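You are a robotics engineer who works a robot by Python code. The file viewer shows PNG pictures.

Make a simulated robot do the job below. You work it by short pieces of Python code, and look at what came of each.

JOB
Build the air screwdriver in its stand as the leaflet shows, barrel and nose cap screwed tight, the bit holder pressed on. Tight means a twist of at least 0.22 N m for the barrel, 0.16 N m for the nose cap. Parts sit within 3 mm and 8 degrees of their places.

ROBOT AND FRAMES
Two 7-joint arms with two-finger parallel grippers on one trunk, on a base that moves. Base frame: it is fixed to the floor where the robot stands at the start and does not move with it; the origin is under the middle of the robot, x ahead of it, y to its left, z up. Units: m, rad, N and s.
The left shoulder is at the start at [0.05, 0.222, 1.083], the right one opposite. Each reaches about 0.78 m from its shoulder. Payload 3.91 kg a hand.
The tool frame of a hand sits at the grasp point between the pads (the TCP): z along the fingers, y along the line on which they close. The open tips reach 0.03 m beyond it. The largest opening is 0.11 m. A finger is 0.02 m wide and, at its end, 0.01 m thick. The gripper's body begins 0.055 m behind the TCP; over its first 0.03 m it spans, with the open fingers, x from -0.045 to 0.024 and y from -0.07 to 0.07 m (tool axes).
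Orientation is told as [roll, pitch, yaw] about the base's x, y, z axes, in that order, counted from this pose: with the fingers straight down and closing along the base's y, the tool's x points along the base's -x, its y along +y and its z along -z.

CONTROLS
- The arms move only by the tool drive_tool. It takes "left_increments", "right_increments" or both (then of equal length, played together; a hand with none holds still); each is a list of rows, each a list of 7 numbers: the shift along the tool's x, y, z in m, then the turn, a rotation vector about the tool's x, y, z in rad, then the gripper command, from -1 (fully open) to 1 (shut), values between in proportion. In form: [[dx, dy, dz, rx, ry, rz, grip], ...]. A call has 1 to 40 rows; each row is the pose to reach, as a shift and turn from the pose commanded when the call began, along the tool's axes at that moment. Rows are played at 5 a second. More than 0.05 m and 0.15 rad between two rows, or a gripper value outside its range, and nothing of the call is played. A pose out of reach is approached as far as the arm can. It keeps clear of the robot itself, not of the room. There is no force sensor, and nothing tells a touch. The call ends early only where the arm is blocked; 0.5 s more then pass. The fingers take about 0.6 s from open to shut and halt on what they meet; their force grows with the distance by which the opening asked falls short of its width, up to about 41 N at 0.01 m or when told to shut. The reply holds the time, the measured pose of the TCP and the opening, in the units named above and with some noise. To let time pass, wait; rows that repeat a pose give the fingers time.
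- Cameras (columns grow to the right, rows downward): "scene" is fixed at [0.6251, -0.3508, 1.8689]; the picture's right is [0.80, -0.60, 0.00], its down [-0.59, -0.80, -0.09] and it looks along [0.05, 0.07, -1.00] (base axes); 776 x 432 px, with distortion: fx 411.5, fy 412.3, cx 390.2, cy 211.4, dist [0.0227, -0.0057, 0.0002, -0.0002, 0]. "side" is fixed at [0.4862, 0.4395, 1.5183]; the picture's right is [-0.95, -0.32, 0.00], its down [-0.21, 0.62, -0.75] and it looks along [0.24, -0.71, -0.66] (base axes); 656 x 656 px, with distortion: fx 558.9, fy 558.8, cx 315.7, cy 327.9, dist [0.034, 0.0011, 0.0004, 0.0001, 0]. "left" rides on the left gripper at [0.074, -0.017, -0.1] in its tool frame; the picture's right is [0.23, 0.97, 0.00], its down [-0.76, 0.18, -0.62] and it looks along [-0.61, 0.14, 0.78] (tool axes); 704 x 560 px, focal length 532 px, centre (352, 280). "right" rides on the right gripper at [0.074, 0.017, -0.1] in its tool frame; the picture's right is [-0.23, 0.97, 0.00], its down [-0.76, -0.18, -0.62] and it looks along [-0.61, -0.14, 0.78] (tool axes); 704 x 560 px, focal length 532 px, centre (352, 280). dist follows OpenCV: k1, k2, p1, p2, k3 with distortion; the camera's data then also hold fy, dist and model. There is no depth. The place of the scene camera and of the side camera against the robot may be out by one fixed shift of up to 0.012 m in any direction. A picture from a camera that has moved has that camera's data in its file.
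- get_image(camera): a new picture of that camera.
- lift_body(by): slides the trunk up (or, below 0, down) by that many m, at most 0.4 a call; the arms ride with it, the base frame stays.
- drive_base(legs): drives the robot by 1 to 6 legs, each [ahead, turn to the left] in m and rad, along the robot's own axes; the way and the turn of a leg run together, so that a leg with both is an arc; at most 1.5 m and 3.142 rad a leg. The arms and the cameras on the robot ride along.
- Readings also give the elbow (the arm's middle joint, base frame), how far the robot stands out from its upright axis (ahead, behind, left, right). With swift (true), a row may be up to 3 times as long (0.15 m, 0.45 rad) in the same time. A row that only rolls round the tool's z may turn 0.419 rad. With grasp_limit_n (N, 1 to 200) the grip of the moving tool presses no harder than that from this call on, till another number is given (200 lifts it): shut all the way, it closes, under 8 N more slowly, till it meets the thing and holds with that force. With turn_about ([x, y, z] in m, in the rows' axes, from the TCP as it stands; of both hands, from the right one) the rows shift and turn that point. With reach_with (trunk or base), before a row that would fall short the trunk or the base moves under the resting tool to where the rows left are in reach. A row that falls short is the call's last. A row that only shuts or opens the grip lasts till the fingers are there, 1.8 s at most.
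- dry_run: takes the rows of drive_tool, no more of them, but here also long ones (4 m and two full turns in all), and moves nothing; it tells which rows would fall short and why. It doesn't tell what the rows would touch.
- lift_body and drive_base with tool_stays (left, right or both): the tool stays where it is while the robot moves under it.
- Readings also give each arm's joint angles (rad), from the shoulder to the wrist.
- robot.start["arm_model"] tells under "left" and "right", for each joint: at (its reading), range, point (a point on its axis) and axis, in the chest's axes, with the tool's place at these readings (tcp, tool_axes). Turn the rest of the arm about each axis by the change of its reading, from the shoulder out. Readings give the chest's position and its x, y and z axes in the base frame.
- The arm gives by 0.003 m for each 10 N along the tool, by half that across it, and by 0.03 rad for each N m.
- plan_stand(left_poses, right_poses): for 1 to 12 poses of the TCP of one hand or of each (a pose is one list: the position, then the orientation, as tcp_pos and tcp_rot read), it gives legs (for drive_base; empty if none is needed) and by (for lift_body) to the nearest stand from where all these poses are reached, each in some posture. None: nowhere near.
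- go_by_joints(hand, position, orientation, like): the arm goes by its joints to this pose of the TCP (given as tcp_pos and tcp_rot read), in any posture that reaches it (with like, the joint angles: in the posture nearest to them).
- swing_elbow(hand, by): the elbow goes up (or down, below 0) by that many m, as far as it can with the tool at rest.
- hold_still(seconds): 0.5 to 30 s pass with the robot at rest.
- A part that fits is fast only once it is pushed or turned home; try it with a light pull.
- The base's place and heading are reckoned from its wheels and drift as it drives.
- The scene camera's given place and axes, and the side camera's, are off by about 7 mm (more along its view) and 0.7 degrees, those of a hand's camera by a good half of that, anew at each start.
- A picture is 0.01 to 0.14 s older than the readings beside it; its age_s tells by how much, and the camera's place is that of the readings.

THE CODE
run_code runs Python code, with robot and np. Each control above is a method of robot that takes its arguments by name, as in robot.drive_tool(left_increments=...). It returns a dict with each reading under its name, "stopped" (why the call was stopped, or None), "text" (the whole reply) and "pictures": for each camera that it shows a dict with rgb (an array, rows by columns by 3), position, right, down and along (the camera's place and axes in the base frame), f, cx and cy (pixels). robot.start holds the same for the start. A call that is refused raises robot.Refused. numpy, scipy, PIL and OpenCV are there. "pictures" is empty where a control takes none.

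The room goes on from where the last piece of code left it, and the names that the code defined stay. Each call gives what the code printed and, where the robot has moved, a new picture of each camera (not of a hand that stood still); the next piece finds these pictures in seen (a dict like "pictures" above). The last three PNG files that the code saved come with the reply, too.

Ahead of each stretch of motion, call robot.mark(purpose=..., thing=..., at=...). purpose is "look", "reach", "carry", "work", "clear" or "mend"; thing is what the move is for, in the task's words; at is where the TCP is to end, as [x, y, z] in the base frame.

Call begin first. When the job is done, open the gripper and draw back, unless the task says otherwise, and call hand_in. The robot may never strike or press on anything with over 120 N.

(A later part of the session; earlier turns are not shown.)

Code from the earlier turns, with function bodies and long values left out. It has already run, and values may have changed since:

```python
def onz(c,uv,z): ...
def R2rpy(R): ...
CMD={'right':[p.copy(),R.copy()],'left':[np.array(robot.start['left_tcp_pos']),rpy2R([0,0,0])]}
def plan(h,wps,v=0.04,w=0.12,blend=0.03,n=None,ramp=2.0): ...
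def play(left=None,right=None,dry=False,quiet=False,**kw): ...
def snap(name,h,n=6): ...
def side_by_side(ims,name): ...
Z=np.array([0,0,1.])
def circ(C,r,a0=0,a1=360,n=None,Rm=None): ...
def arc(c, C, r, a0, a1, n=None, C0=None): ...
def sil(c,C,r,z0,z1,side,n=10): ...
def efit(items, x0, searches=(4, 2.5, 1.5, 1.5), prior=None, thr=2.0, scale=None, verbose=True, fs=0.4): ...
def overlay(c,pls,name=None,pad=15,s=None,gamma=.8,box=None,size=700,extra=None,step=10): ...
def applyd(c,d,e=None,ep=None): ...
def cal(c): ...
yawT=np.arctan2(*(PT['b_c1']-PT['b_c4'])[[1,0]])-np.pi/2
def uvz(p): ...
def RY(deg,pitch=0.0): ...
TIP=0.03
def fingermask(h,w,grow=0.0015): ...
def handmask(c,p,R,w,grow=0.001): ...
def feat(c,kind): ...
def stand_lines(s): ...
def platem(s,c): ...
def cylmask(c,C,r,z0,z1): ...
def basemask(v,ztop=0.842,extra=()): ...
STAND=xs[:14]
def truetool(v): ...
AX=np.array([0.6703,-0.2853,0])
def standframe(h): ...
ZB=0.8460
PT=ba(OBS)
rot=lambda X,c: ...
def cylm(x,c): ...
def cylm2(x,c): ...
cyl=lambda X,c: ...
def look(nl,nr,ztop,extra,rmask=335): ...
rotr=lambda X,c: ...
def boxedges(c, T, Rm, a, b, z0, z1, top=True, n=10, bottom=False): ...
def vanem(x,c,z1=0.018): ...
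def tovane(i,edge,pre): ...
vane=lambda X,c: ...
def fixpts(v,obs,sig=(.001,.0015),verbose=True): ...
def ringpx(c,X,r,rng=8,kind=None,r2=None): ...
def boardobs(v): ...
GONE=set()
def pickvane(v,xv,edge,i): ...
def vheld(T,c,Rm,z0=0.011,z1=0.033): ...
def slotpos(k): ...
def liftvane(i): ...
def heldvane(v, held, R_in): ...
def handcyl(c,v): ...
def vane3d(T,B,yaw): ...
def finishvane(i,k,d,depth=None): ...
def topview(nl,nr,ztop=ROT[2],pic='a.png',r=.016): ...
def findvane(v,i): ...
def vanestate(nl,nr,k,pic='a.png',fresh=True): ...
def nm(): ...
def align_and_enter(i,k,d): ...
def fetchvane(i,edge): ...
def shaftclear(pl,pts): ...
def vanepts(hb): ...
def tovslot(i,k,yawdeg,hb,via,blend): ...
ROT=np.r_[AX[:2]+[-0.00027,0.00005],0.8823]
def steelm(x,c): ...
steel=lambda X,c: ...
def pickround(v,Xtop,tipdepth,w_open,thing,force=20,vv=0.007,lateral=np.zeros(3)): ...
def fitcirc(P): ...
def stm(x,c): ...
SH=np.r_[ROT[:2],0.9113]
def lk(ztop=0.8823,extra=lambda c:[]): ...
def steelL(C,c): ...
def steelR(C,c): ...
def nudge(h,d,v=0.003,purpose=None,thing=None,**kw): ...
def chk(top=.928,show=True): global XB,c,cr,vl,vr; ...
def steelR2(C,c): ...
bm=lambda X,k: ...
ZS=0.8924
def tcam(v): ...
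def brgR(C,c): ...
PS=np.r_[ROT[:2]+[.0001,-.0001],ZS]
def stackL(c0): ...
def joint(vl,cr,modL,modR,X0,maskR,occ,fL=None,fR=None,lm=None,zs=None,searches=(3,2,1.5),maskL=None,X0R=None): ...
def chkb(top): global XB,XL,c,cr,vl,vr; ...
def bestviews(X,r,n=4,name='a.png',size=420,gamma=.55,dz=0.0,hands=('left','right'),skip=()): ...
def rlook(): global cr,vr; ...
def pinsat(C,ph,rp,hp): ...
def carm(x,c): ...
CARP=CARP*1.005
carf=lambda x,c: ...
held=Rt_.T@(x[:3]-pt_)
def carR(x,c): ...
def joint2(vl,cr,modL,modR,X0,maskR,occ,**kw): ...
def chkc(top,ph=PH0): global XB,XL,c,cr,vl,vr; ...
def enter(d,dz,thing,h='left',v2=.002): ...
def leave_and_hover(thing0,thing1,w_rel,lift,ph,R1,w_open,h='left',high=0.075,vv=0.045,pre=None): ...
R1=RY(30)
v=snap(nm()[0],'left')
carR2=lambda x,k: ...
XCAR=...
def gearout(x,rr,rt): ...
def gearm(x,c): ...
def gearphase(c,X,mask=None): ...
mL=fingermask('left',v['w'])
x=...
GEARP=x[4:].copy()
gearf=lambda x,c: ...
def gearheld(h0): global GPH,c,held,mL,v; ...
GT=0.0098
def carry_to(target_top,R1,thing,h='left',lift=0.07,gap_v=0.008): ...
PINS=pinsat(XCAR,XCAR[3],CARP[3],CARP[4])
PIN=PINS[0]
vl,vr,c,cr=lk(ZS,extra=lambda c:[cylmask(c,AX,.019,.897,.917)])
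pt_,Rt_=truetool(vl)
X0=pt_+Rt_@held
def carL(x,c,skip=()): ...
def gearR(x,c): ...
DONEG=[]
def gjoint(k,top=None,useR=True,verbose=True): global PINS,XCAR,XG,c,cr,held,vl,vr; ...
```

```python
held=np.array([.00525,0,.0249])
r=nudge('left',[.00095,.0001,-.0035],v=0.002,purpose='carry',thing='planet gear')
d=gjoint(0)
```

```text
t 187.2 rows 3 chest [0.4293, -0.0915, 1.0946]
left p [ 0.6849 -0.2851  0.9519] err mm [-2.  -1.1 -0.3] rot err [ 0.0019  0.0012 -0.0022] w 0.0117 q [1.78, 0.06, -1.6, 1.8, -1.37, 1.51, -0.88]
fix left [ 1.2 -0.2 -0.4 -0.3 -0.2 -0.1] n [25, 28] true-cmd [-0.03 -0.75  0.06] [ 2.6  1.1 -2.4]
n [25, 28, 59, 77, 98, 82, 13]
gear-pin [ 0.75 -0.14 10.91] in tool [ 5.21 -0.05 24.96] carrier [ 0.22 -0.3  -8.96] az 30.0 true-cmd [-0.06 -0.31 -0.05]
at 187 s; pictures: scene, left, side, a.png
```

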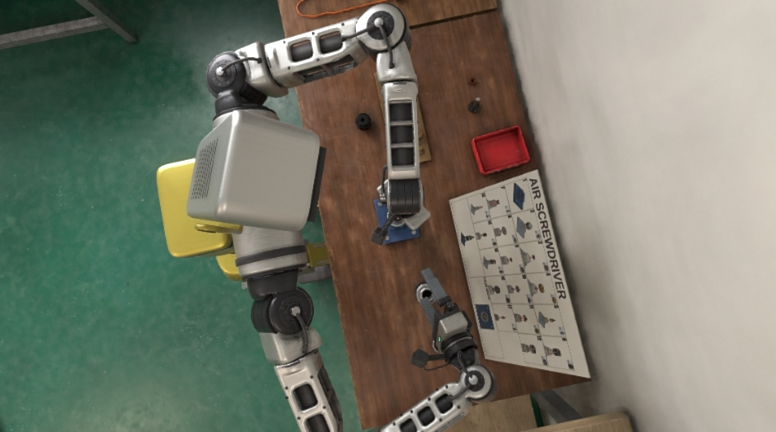

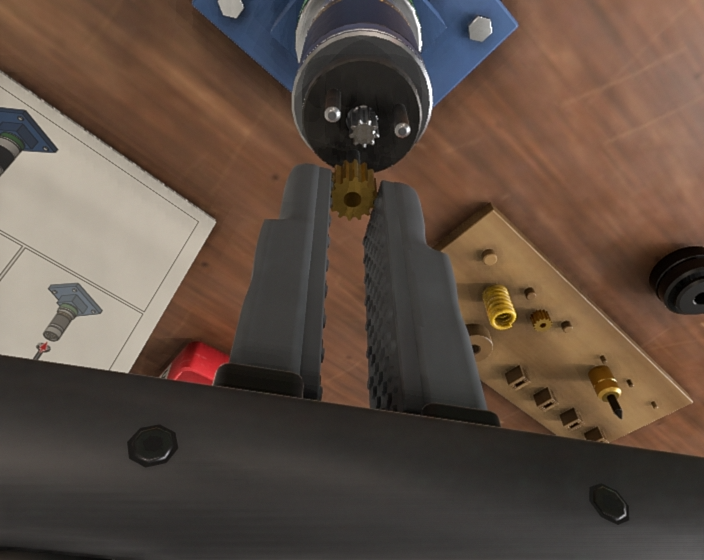

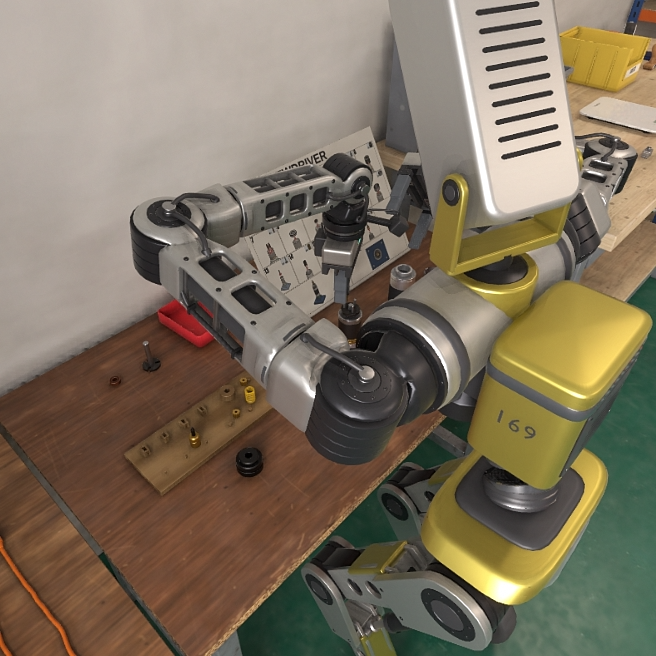

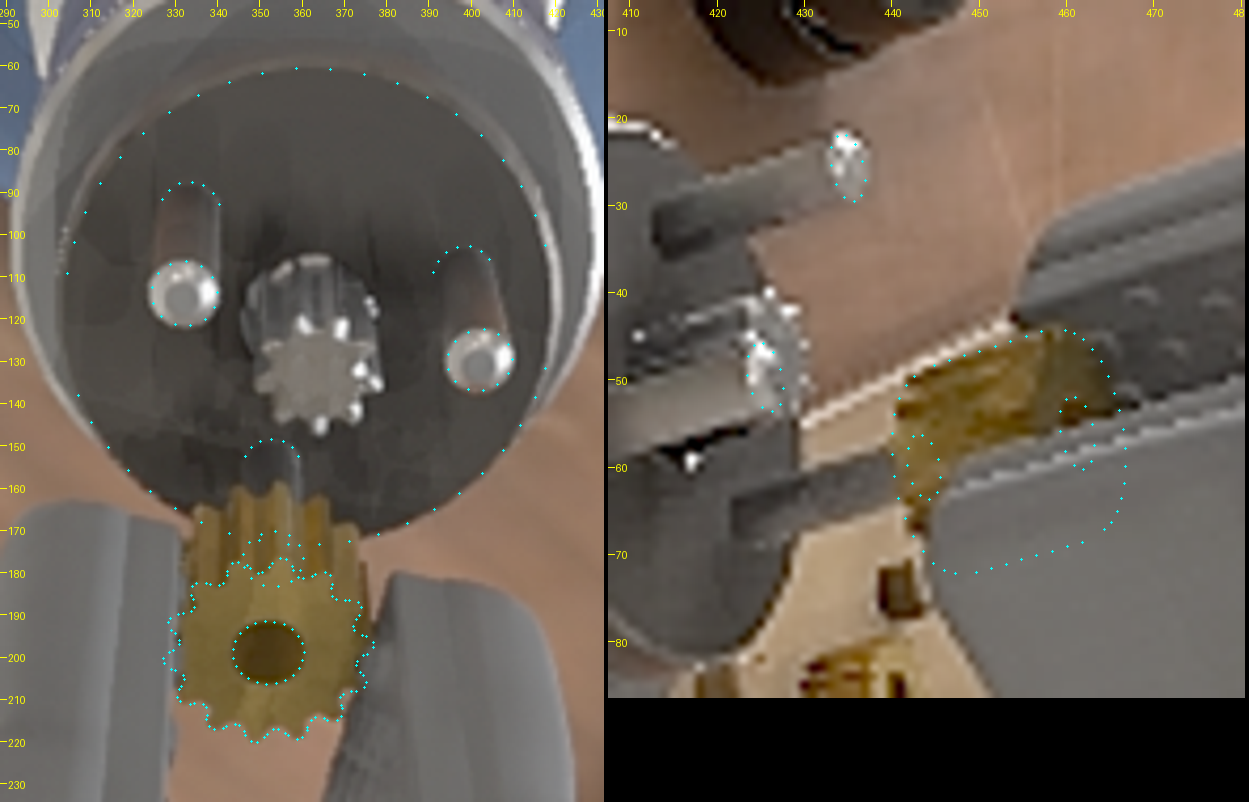

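```python
p0=CMD['left'][0].copy(); dd=np.array([-.0007,.00005,0]); pt=p0+dd-Z*.005
robot.mark(purpose='carry',thing='planet gear',at=pt.tolist())
r=play(left=plan('left',[(p0+dd-Z*.0003,),(pt,)],v=[.0006,.0015],blend=.0002,ramp=1),grasp_limit_n=10)
d=gjoint(0)
```

```text
t 188.6 rows 6 chest [0.4293, -0.0915, 1.0946]
left p [ 0.6845 -0.283   0.9472] err mm [-1.7  0.9  0. ] rot err [ 0.0021 -0.0008 -0.0022] w 0.0117 q [1.78, 0.06, -1.61, 1.81, -1.38, 1.5, -0.88]
fix left [ 0.5 -0.6  0.5 -0.2 -0.2 -1.5] n [26, 29] true-cmd [ 0.51 -0.46  0.7 ] [ 1.3  0.  -2.2]
n [26, 29, 59, 70, 89, 83, 13]
gear-pin [ 0.59 -0.01  6.45] in tool [ 5.120e+00 -2.000e-02  2.509e+01] carrier [ 0.31 -0.35 -8.85] az 29.8 true-cmd [ 0.46 -0.36  0.73]
at 189 s; pictures: scene, left, side, a.png
```

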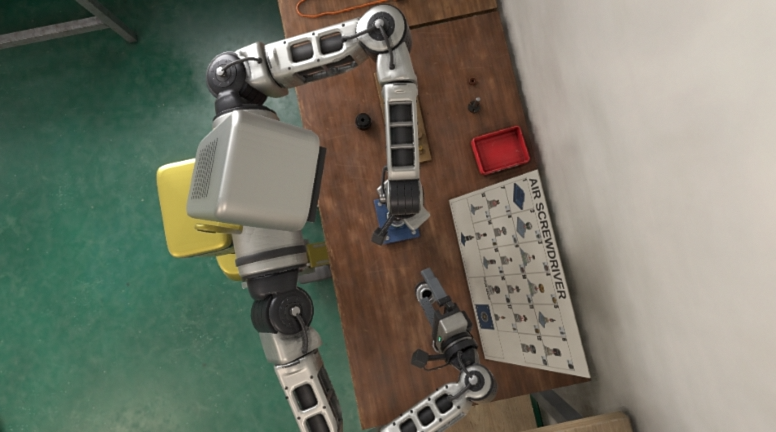

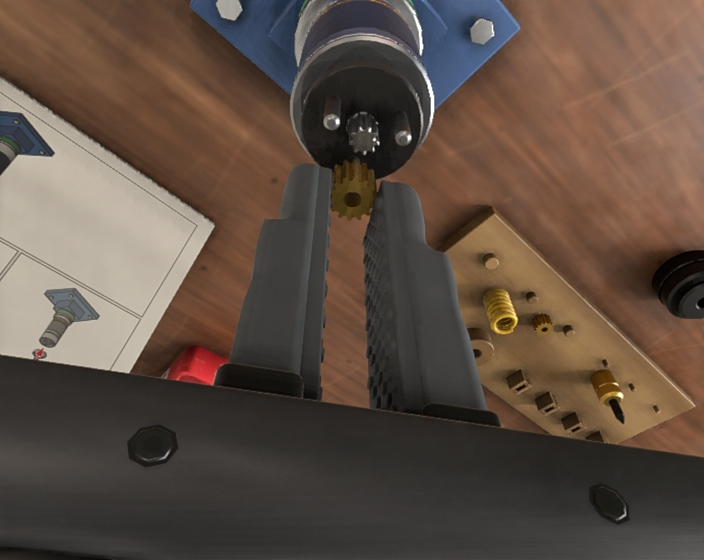

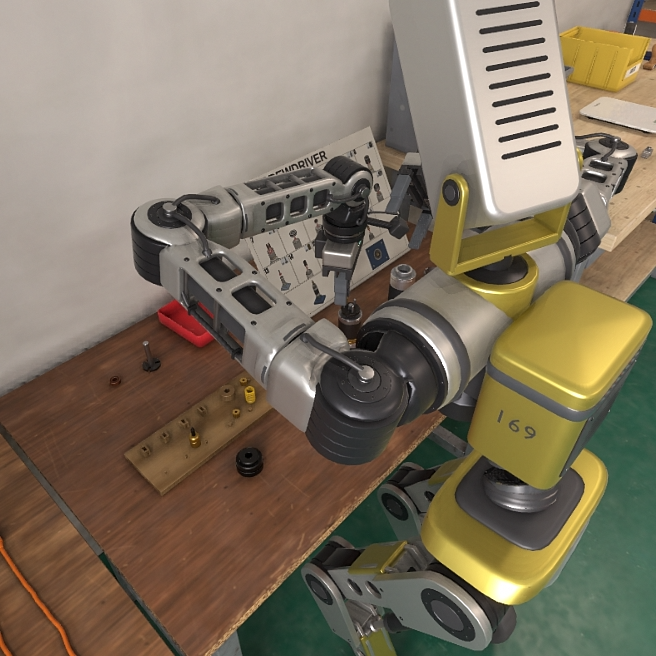

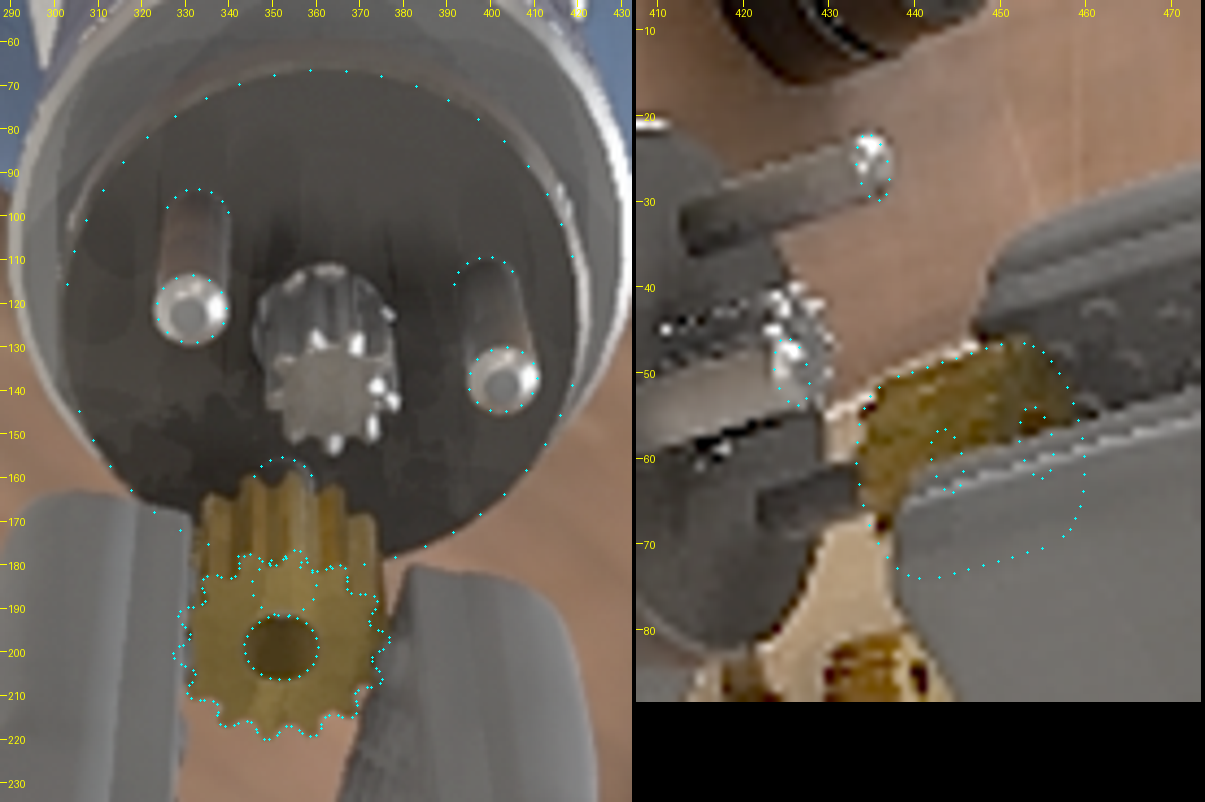

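```python
r=nudge('left',[-.0002,0,-.0098],v=0.003,purpose='carry',thing='planet gear')
d=gjoint(0)
```

```text
t 189.9 rows 5 chest [0.4293, -0.0915, 1.0947]
left p [ 0.6836 -0.2838  0.937 ] err mm [-2.4  0.1 -0.4] rot err [ 0.0019  0.0012 -0.0022] w 0.0117 q [1.76, 0.05, -1.63, 1.82, -1.4, 1.48, -0.87]
fix left [ 1.3 -0.2 -0.1 -0.3 -0.2  0.2] n [27, 34] true-cmd [-0.13  0.16 -0.04] [-0.1  1.3 -2.2]
n [27, 34, 64, 65, 70, 83, 8]
gear-pin [ 0.43  0.46 -4.79] in tool [ 4.87  0.08 25.67] carrier [-0.26 -0.15 -8.89] az 29.1 true-cmd [-0.3   0.07 -0.16]
at 190 s; pictures: scene, left, side, a.png
```

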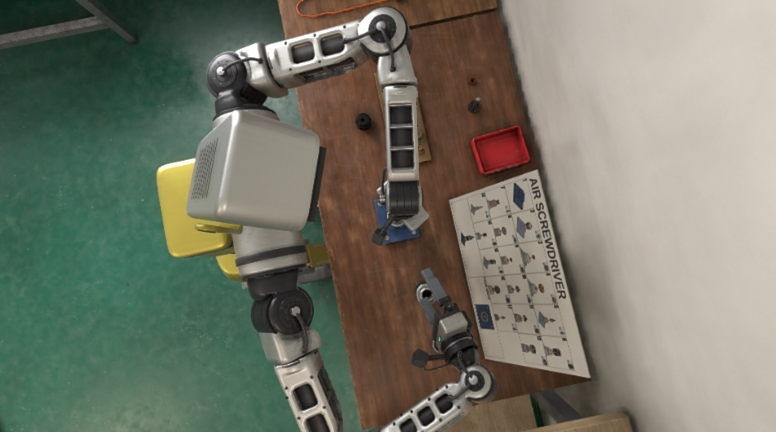

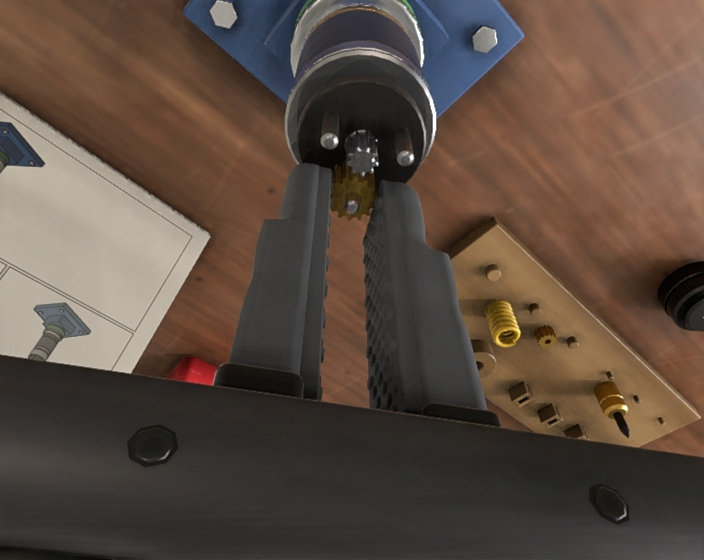

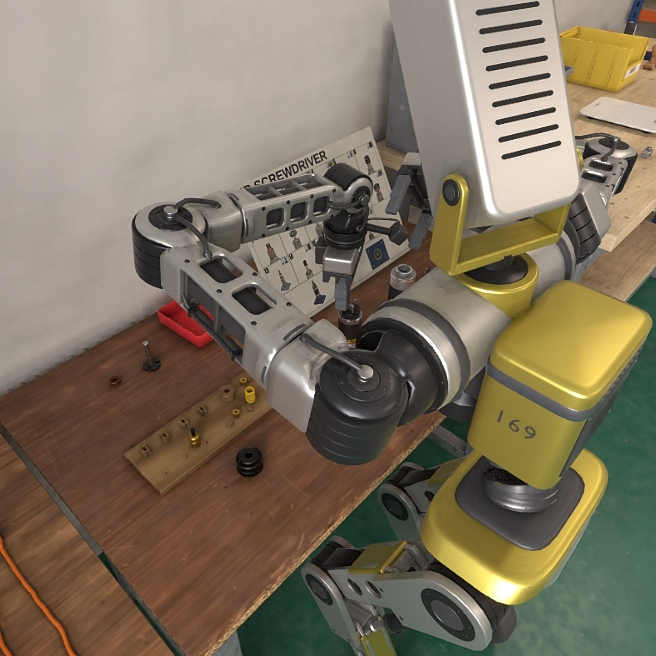

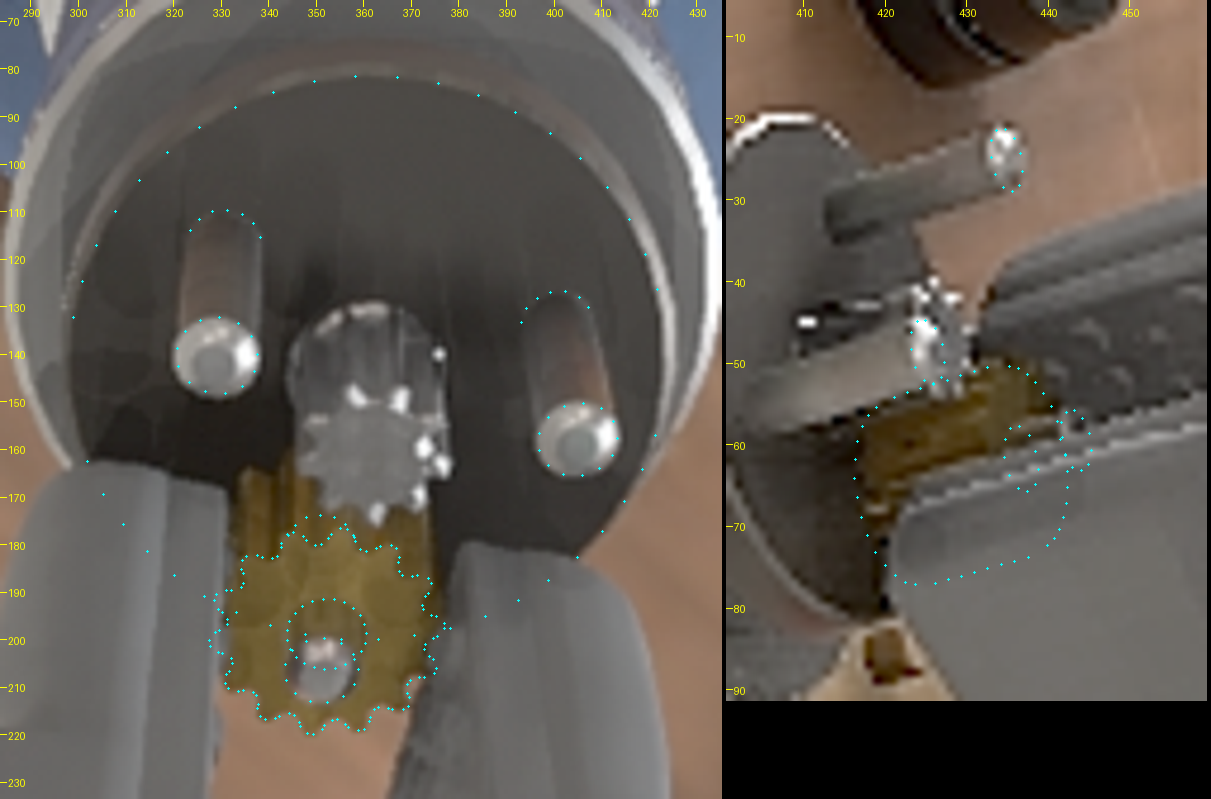

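```python
DONEG.append(0)
R1=RY(90); G=np.array(PT['gear2']); ph=G+Z*(0.011+TIP)-R1@np.array([-.004,0,0])
r=leave_and_hover('planet gear','planet gear',0.020,0.035,ph,R1,0.023)
def gearhover(G):
    global v,c,cr,mL,x
    v=snap(nm()[0],'left'); c=cal(v); cr=rlook(); mL=fingermask('left',v['w'],.0005)
    u=ringpx(c,G,.0022,rng=12); Xg=onz(c,u,G[2])
    x=efit([(c,gearf,mL)],np.r_[Xg,gearphase(c,Xg,mL)],searches=(1.5,1.2,1.2),thr=1,prior=lambda x:[(x[2]-G[2])/.0004*.4],scale=[1e-3]*3+[.1])
    pt_,Rt_=truetool(v); print('moved',((x[:3]-G)*1000).round(1),'tool',Rt_.T@(x[:3]-pt_)*1000,'cam-cmd',(pt_-CMD['left'][0])*1000)
    side_by_side([overlay(c,gearf(x,c),gamma=.6,pad=30),overlay(cr,[circ(P,.002,n=12) for P in PINS]+[circ(XCAR[:3],.0163)]+[circ(PINS[i]-Z*.0041,.0065) for i in DONEG],gamma=.6)],'a.png')
gearhover(G)
```

```text
t 194.1 rows 17 chest [0.4292, -0.0913, 1.0963]
left p [ 0.8127 -0.1039  0.8223] err mm [-1.1  0.5  1.5] rot err [-0.0032  0.0026 -0.0004] w 0.0223 q [1.62, 0.76, -1.94, 2.12, -1.71, 1.26, -0.21]
n [136] of [136] med 0.15 x [0.8169, -0.101, 0.7807, -0.0688] sd mm [0.05, 0.21, 0.38, 3.57]
moved [ 1.4 -0.2  0.8] tool [-4.49766428 -1.21759774 41.25143931] cam-cmd [0.12946494 0.01838089 1.08634603]
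at 194 s; pictures: scene, left, side, a.png
```

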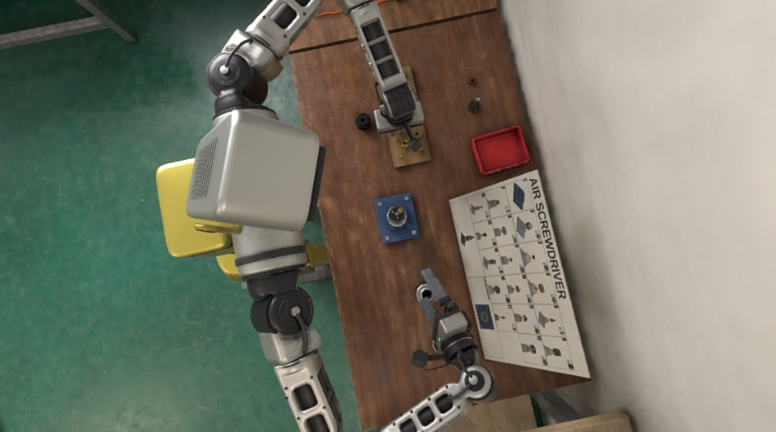

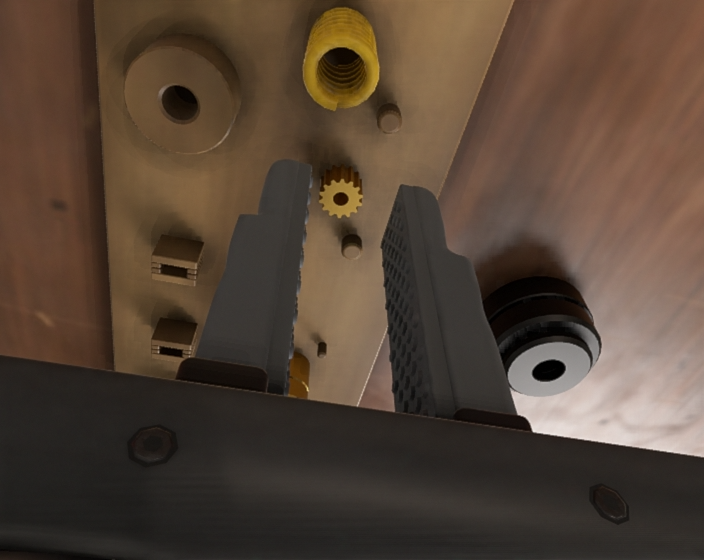

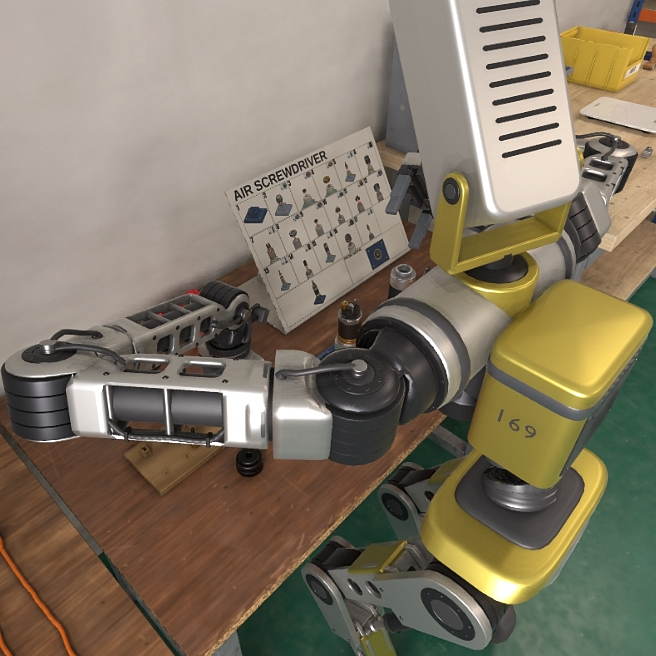

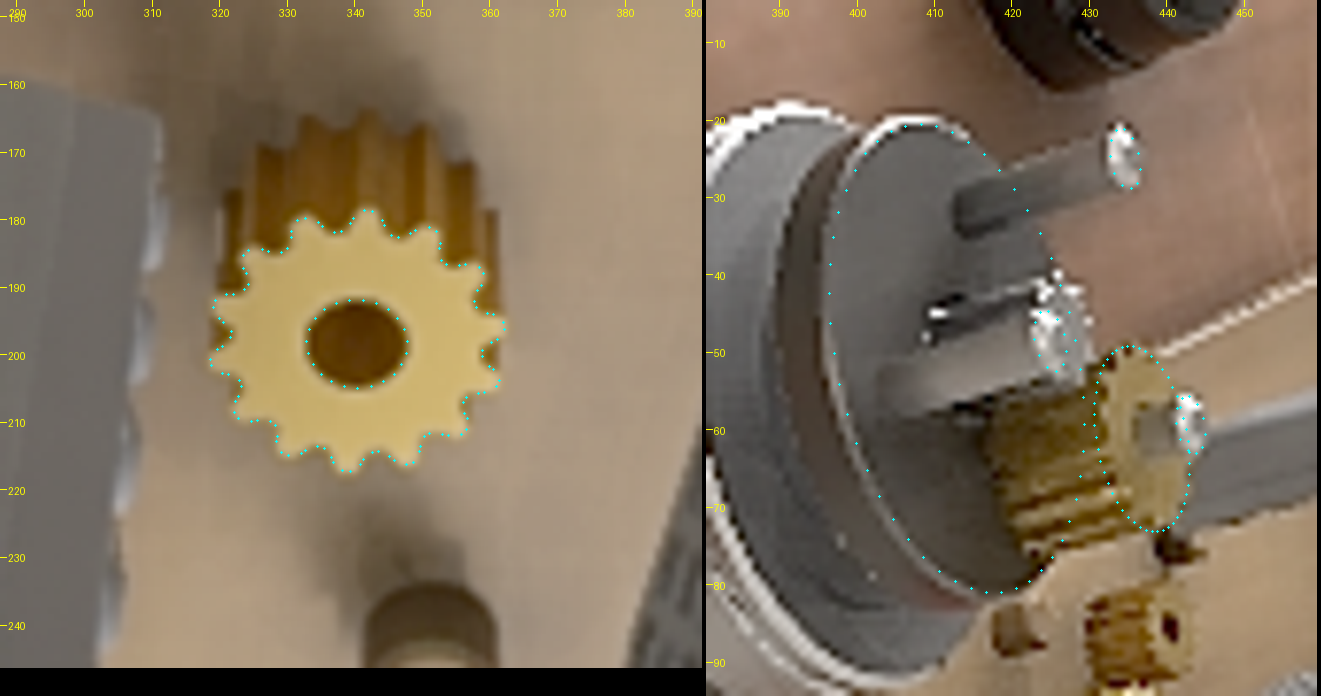

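```python
r=pickround(v,x[:3],0.0052,0.020,'planet gear',force=10,lateral=-R1@np.array([-.004,0,0]))
GONE.add('gear2')
gearheld(np.array([-.004,0,.0248]))
assert 0.0105<v['w']<0.0135 and abs(held[1])<.0006 and abs(held[2]-.0248)<.0015
import shutil; shutil.copy('a.png','b.png')
r=carry_to(PINS[2]+Z*(.0040+GT),RY(89.2),'planet gear')
d=gjoint(2)
```

```text
shift [  1.2  -0.3 -16.5]
t 196.1 rows 6 chest [0.4292, -0.0913, 1.0963]
left p [ 0.8135 -0.1048  0.8043] err mm [-1.7 -0.2 -1.2] rot err [-0.0014  0.0018 -0.0024] w 0.012 q [1.59, 0.75, -1.96, 2.09, -1.76, 1.23, -0.2]
n [77] of [136] med 0.13 x [0.8155, -0.1016, 0.7803, -0.0684] sd mm [0.08, 0.33, 0.51, 5.21]
held [-4.03027877 -0.10218084 23.18273892] at prior z [-5.0841236   0.13448502 24.79577489]
Traceback (most recent call last):
  File "code129", line 5, in <module>
    assert 0.0105<v['w']<0.0135 and abs(held[1])<.0006 and abs(held[2]-.0248)<.0015
           ^^^^^^^^^^^^^^^^^^^^^^^^^^^^^^^^^^^^^^^^^^^^^^^^^^^^^^^^^^^^^^^^^^^^^^^^
AssertionError
at 196 s; pictures: scene, left, side, a.png
```

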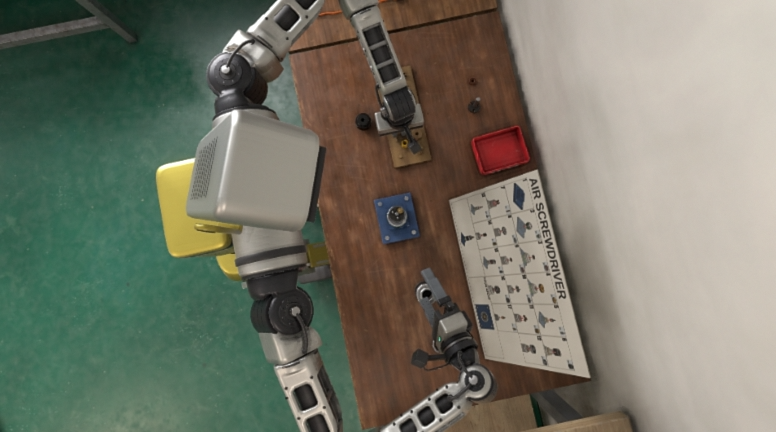

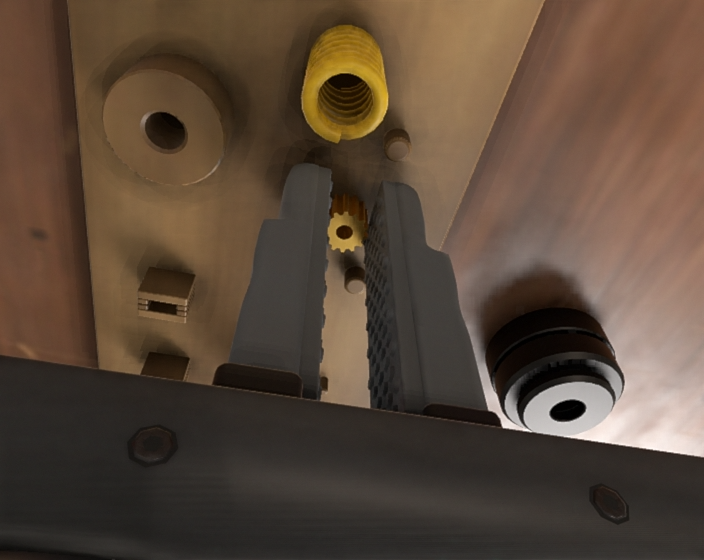

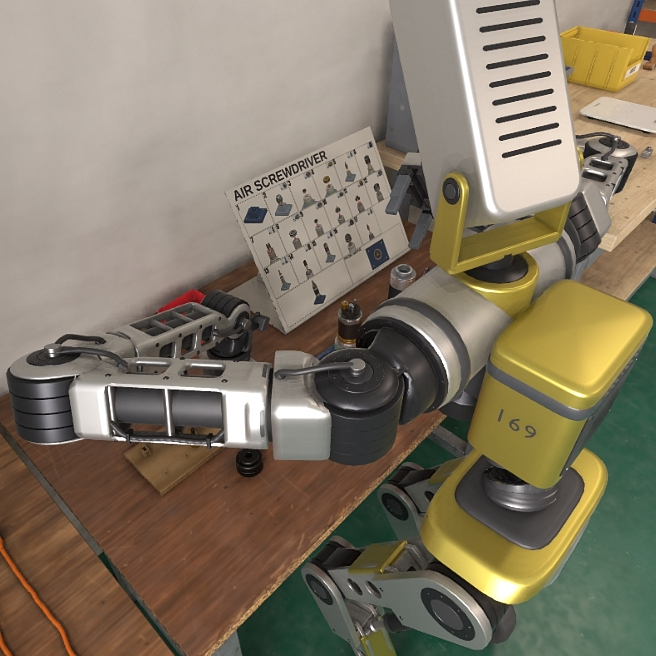

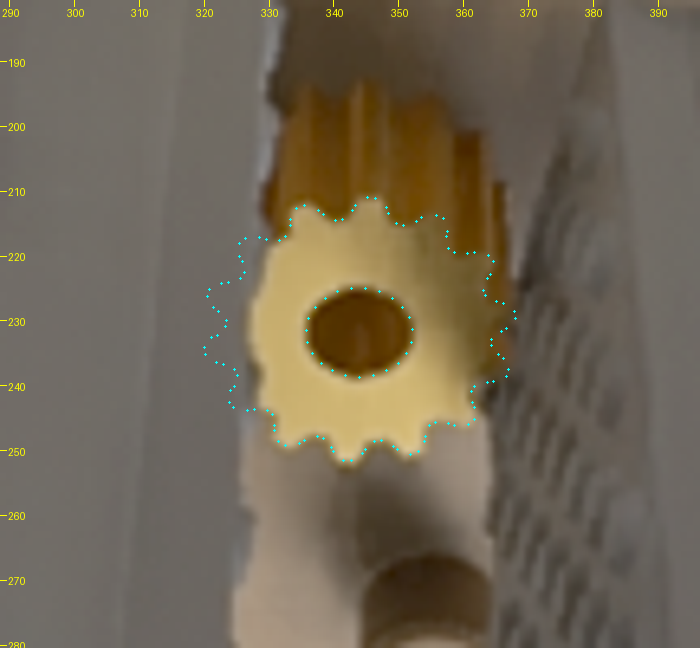

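```python
held=np.array([-.0042,-.00005,.0235])
r=carry_to(PINS[2]+Z*(.0040+GT),RY(89.2),'planet gear')
d=gjoint(2)
```

```text
t 199.3 rows 14 chest [0.4299, -0.0922, 1.0952]
left p [ 0.6602 -0.2988  0.9529] err mm [-3.  -0.  -0.7] rot err [-0.0013 -0.0027  0.0046] w 0.012 q [1.86, -0.03, -1.65, 1.77, -1.31, 1.44, 0.19]
fix left [ 0.2  0.3  0.6  0.9 -0.4  2.2] n [40, 26] true-cmd [-1.2   0.7  -0.13] [-2.  -1.8  3.8]
n [40, 26, 62, 15, 42, 78, 35]
gear-pin [-0.79  0.65 14.07] in tool [-4.470e+00 -1.000e-02  2.386e+01] carrier [-0.27 -0.05 -9.06] az 30.4 true-cmd [-0.62  0.43  0.46]
at 199 s; pictures: scene, left, side, a.png
```

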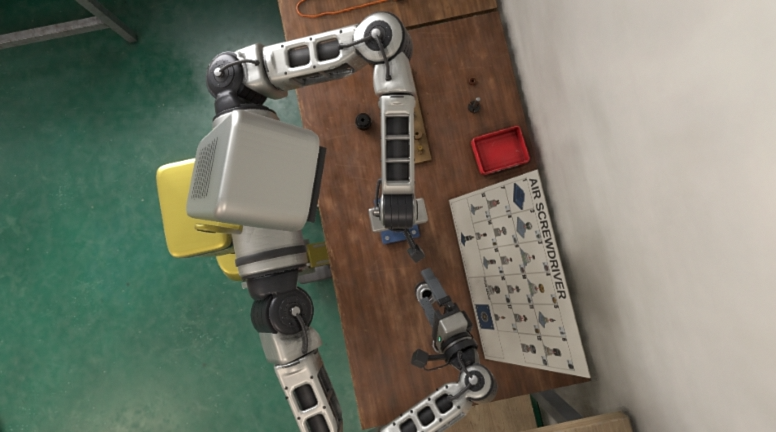

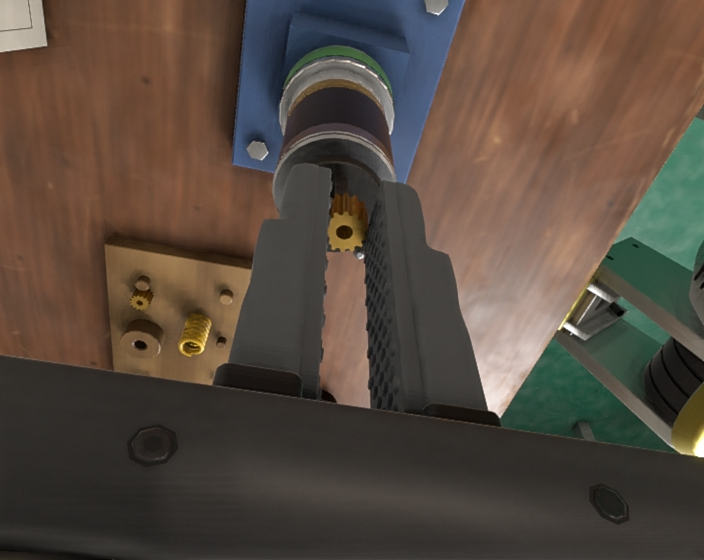

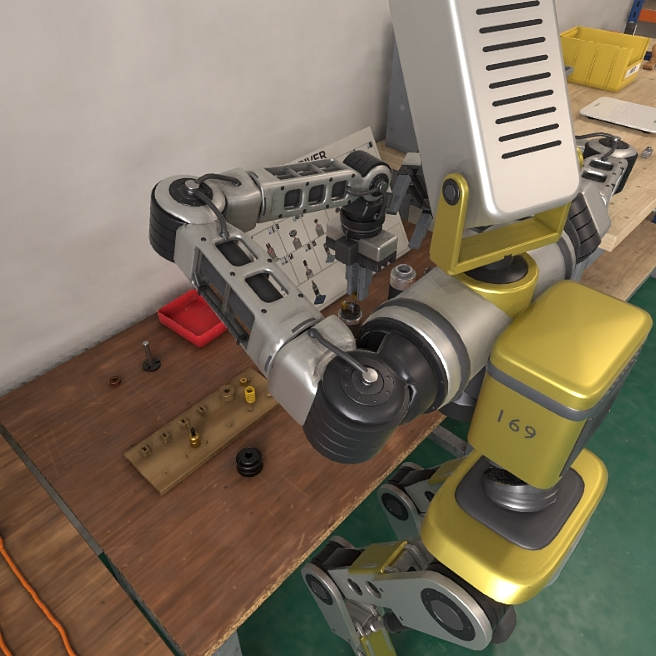

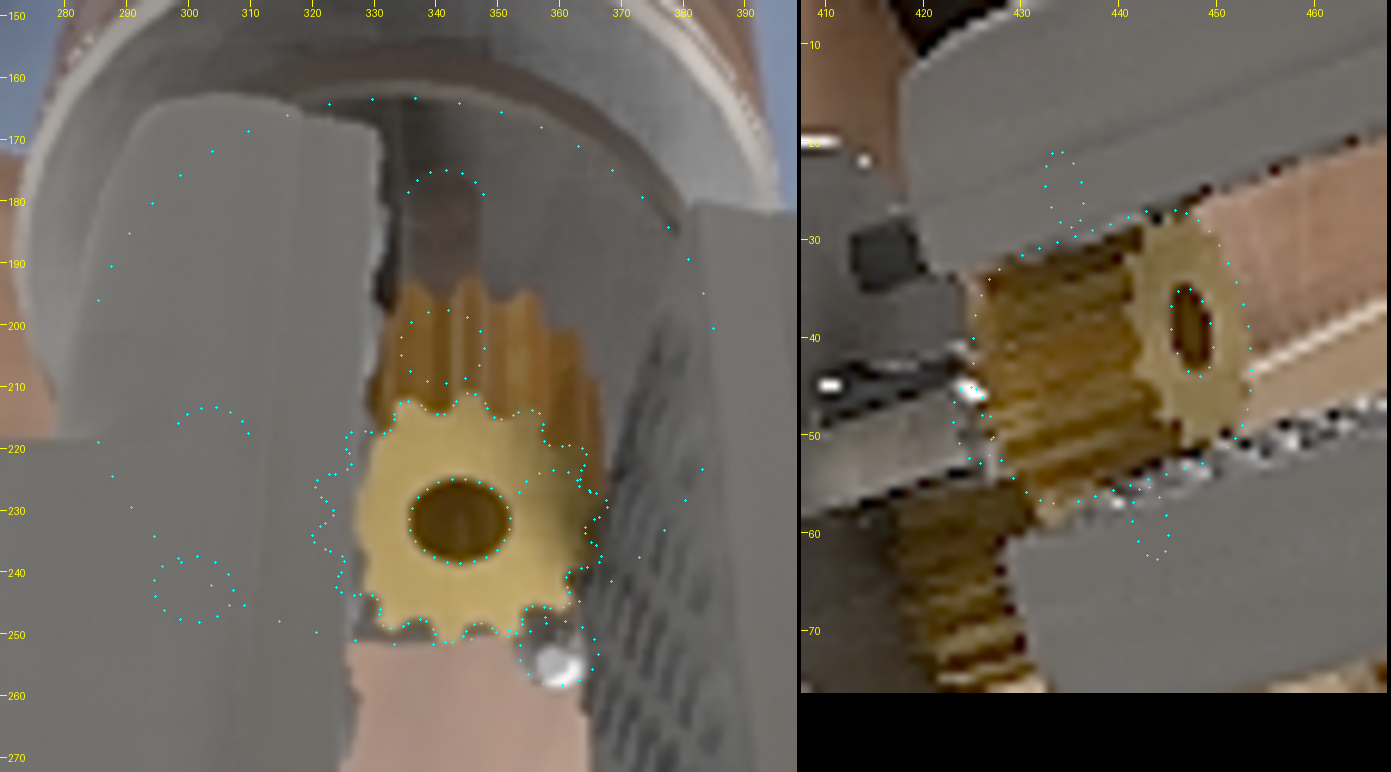

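```python
held=np.array([-.0044,0,.0238])
def enter2(d,gap,depth,thing,h='left'):
    p0=CMD[h][0].copy(); dd=np.r_[d[:2],0]; pt=p0+dd-Z*(gap+depth)
    robot.mark(purpose='carry',thing=thing,at=pt.tolist())
    return play(**{h:plan(h,[(p0+dd-Z*(gap-.002),),(pt,)],v=[.0018,.0015],blend=.0003,ramp=1)})
r=enter2([.00055,-.00055],.0043,.003,'planet gear')
d=gjoint(2)
```

```text
t 200.8 rows 6 chest [0.4299, -0.0922, 1.0952]
left p [ 0.6615 -0.299   0.9466] err mm [-2.3  0.3  0.3] rot err [-0.0031 -0.0018  0.0046] w 0.012 q [1.84, -0.03, -1.66, 1.78, -1.32, 1.42, 0.19]
fix left [ 0.3 -0.5  0.7  0.3 -0.5  1.7] n [42, 28] true-cmd [-0.92  0.86 -0.59] [-2.3 -1.   3.6]
n [42, 28, 54, 18, 29, 78, 34]
gear-pin [0.12 0.32 6.05] in tool [-4.63  0.05 24.08] carrier [-0.21 -0.1  -9.13] az 29.2 true-cmd [-0.41  0.53 -0.1 ]
at 201 s; pictures: scene, left, side, a.png
```

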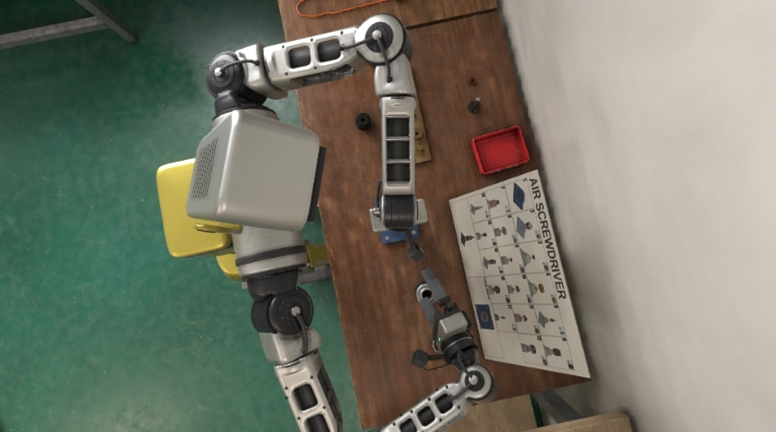

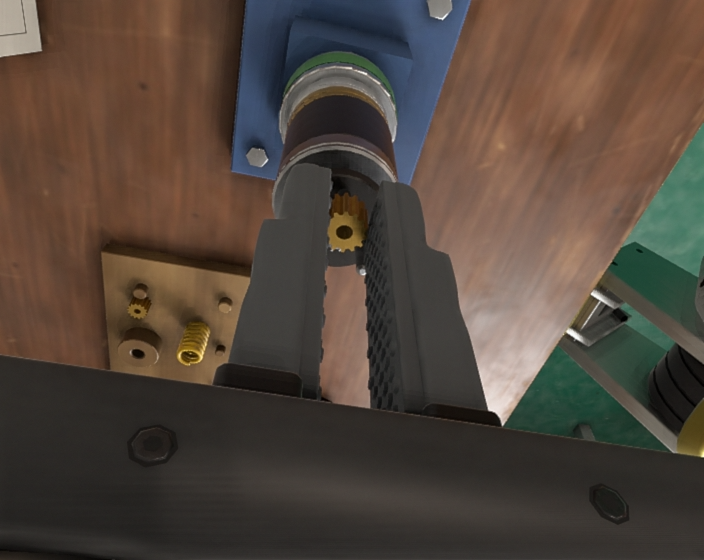

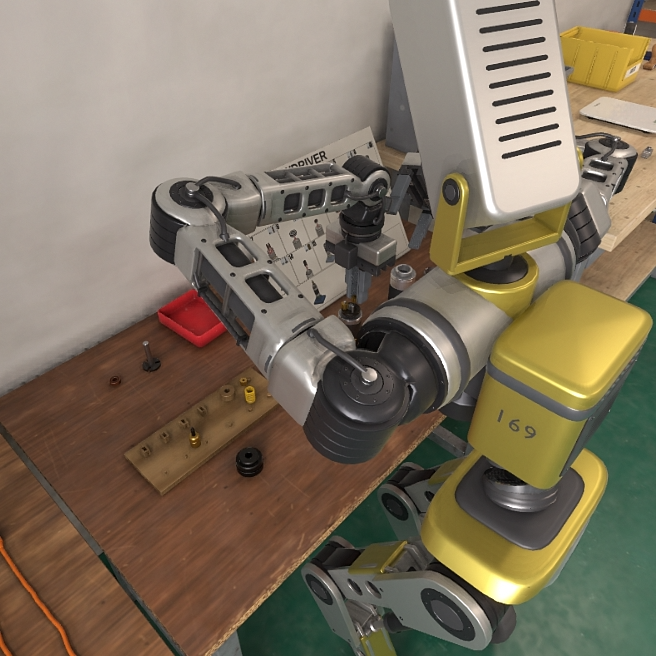

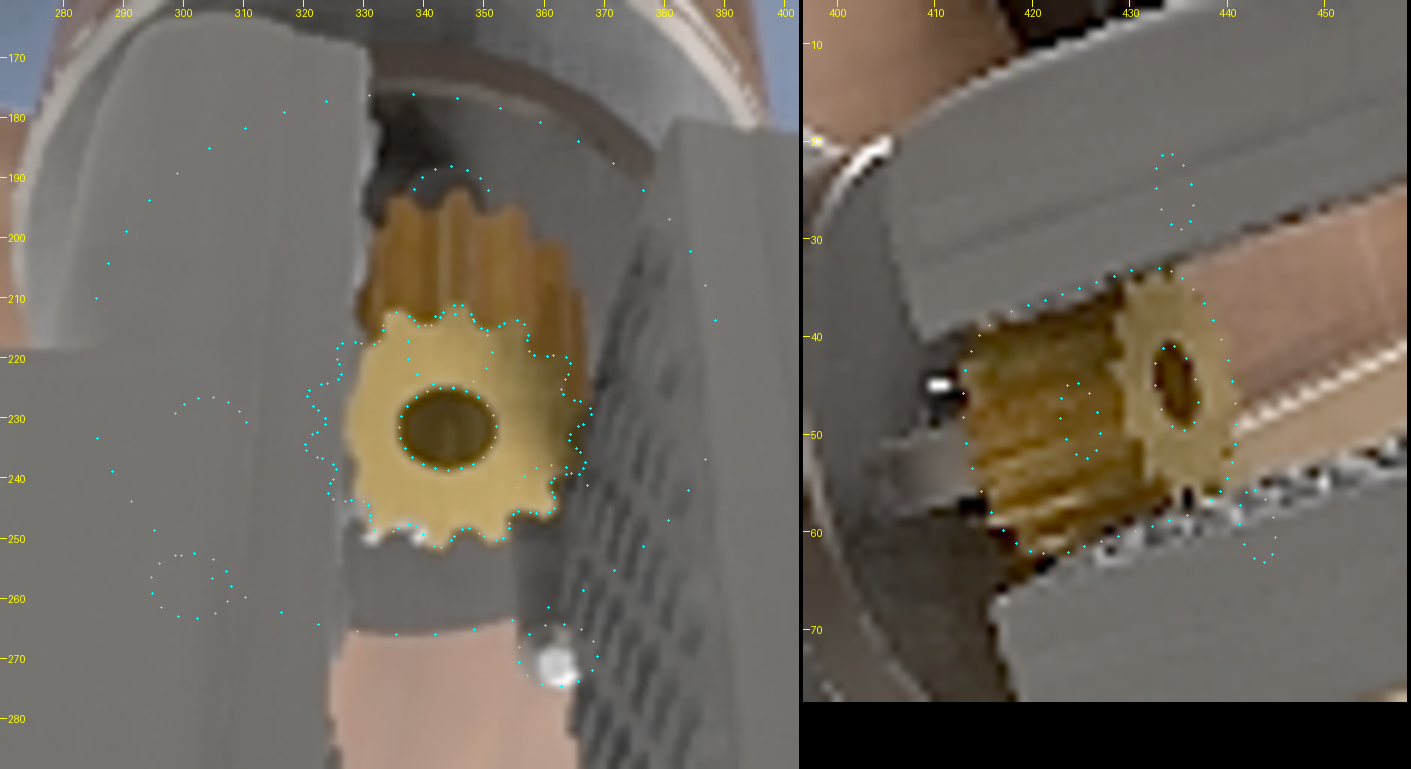

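```python
r=nudge('left',[.0001,-.0003,-.0099],v=0.003,purpose='carry',thing='planet gear')
d=gjoint(2)
```

```text
t 202.2 rows 5 chest [0.4299, -0.0922, 1.0952]
left p [ 0.6623 -0.2989  0.9358] err mm [-1.6  0.7 -0.6] rot err [-0.0031 -0.0018  0.0046] w 0.012 q [1.83, -0.04, -1.68, 1.78, -1.34, 1.41, 0.19]
fix left [ 0.2  0.7 -0.3  0.8 -0.3  1.4] n [42, 32] true-cmd [-0.16  0.28 -0.39] [-2.6 -1.4  4.5]
n [41, 32, 44, 3, 9, 74, 29]
gear-pin [ 1.25 -1.24 -2.97] in tool [-4.09 -0.09 23.17] carrier [-0.01 -0.47 -9.04] az 26.6 true-cmd [ 0.51 -0.39 -0.04]
at 202 s; pictures: scene, left, side, a.png
```

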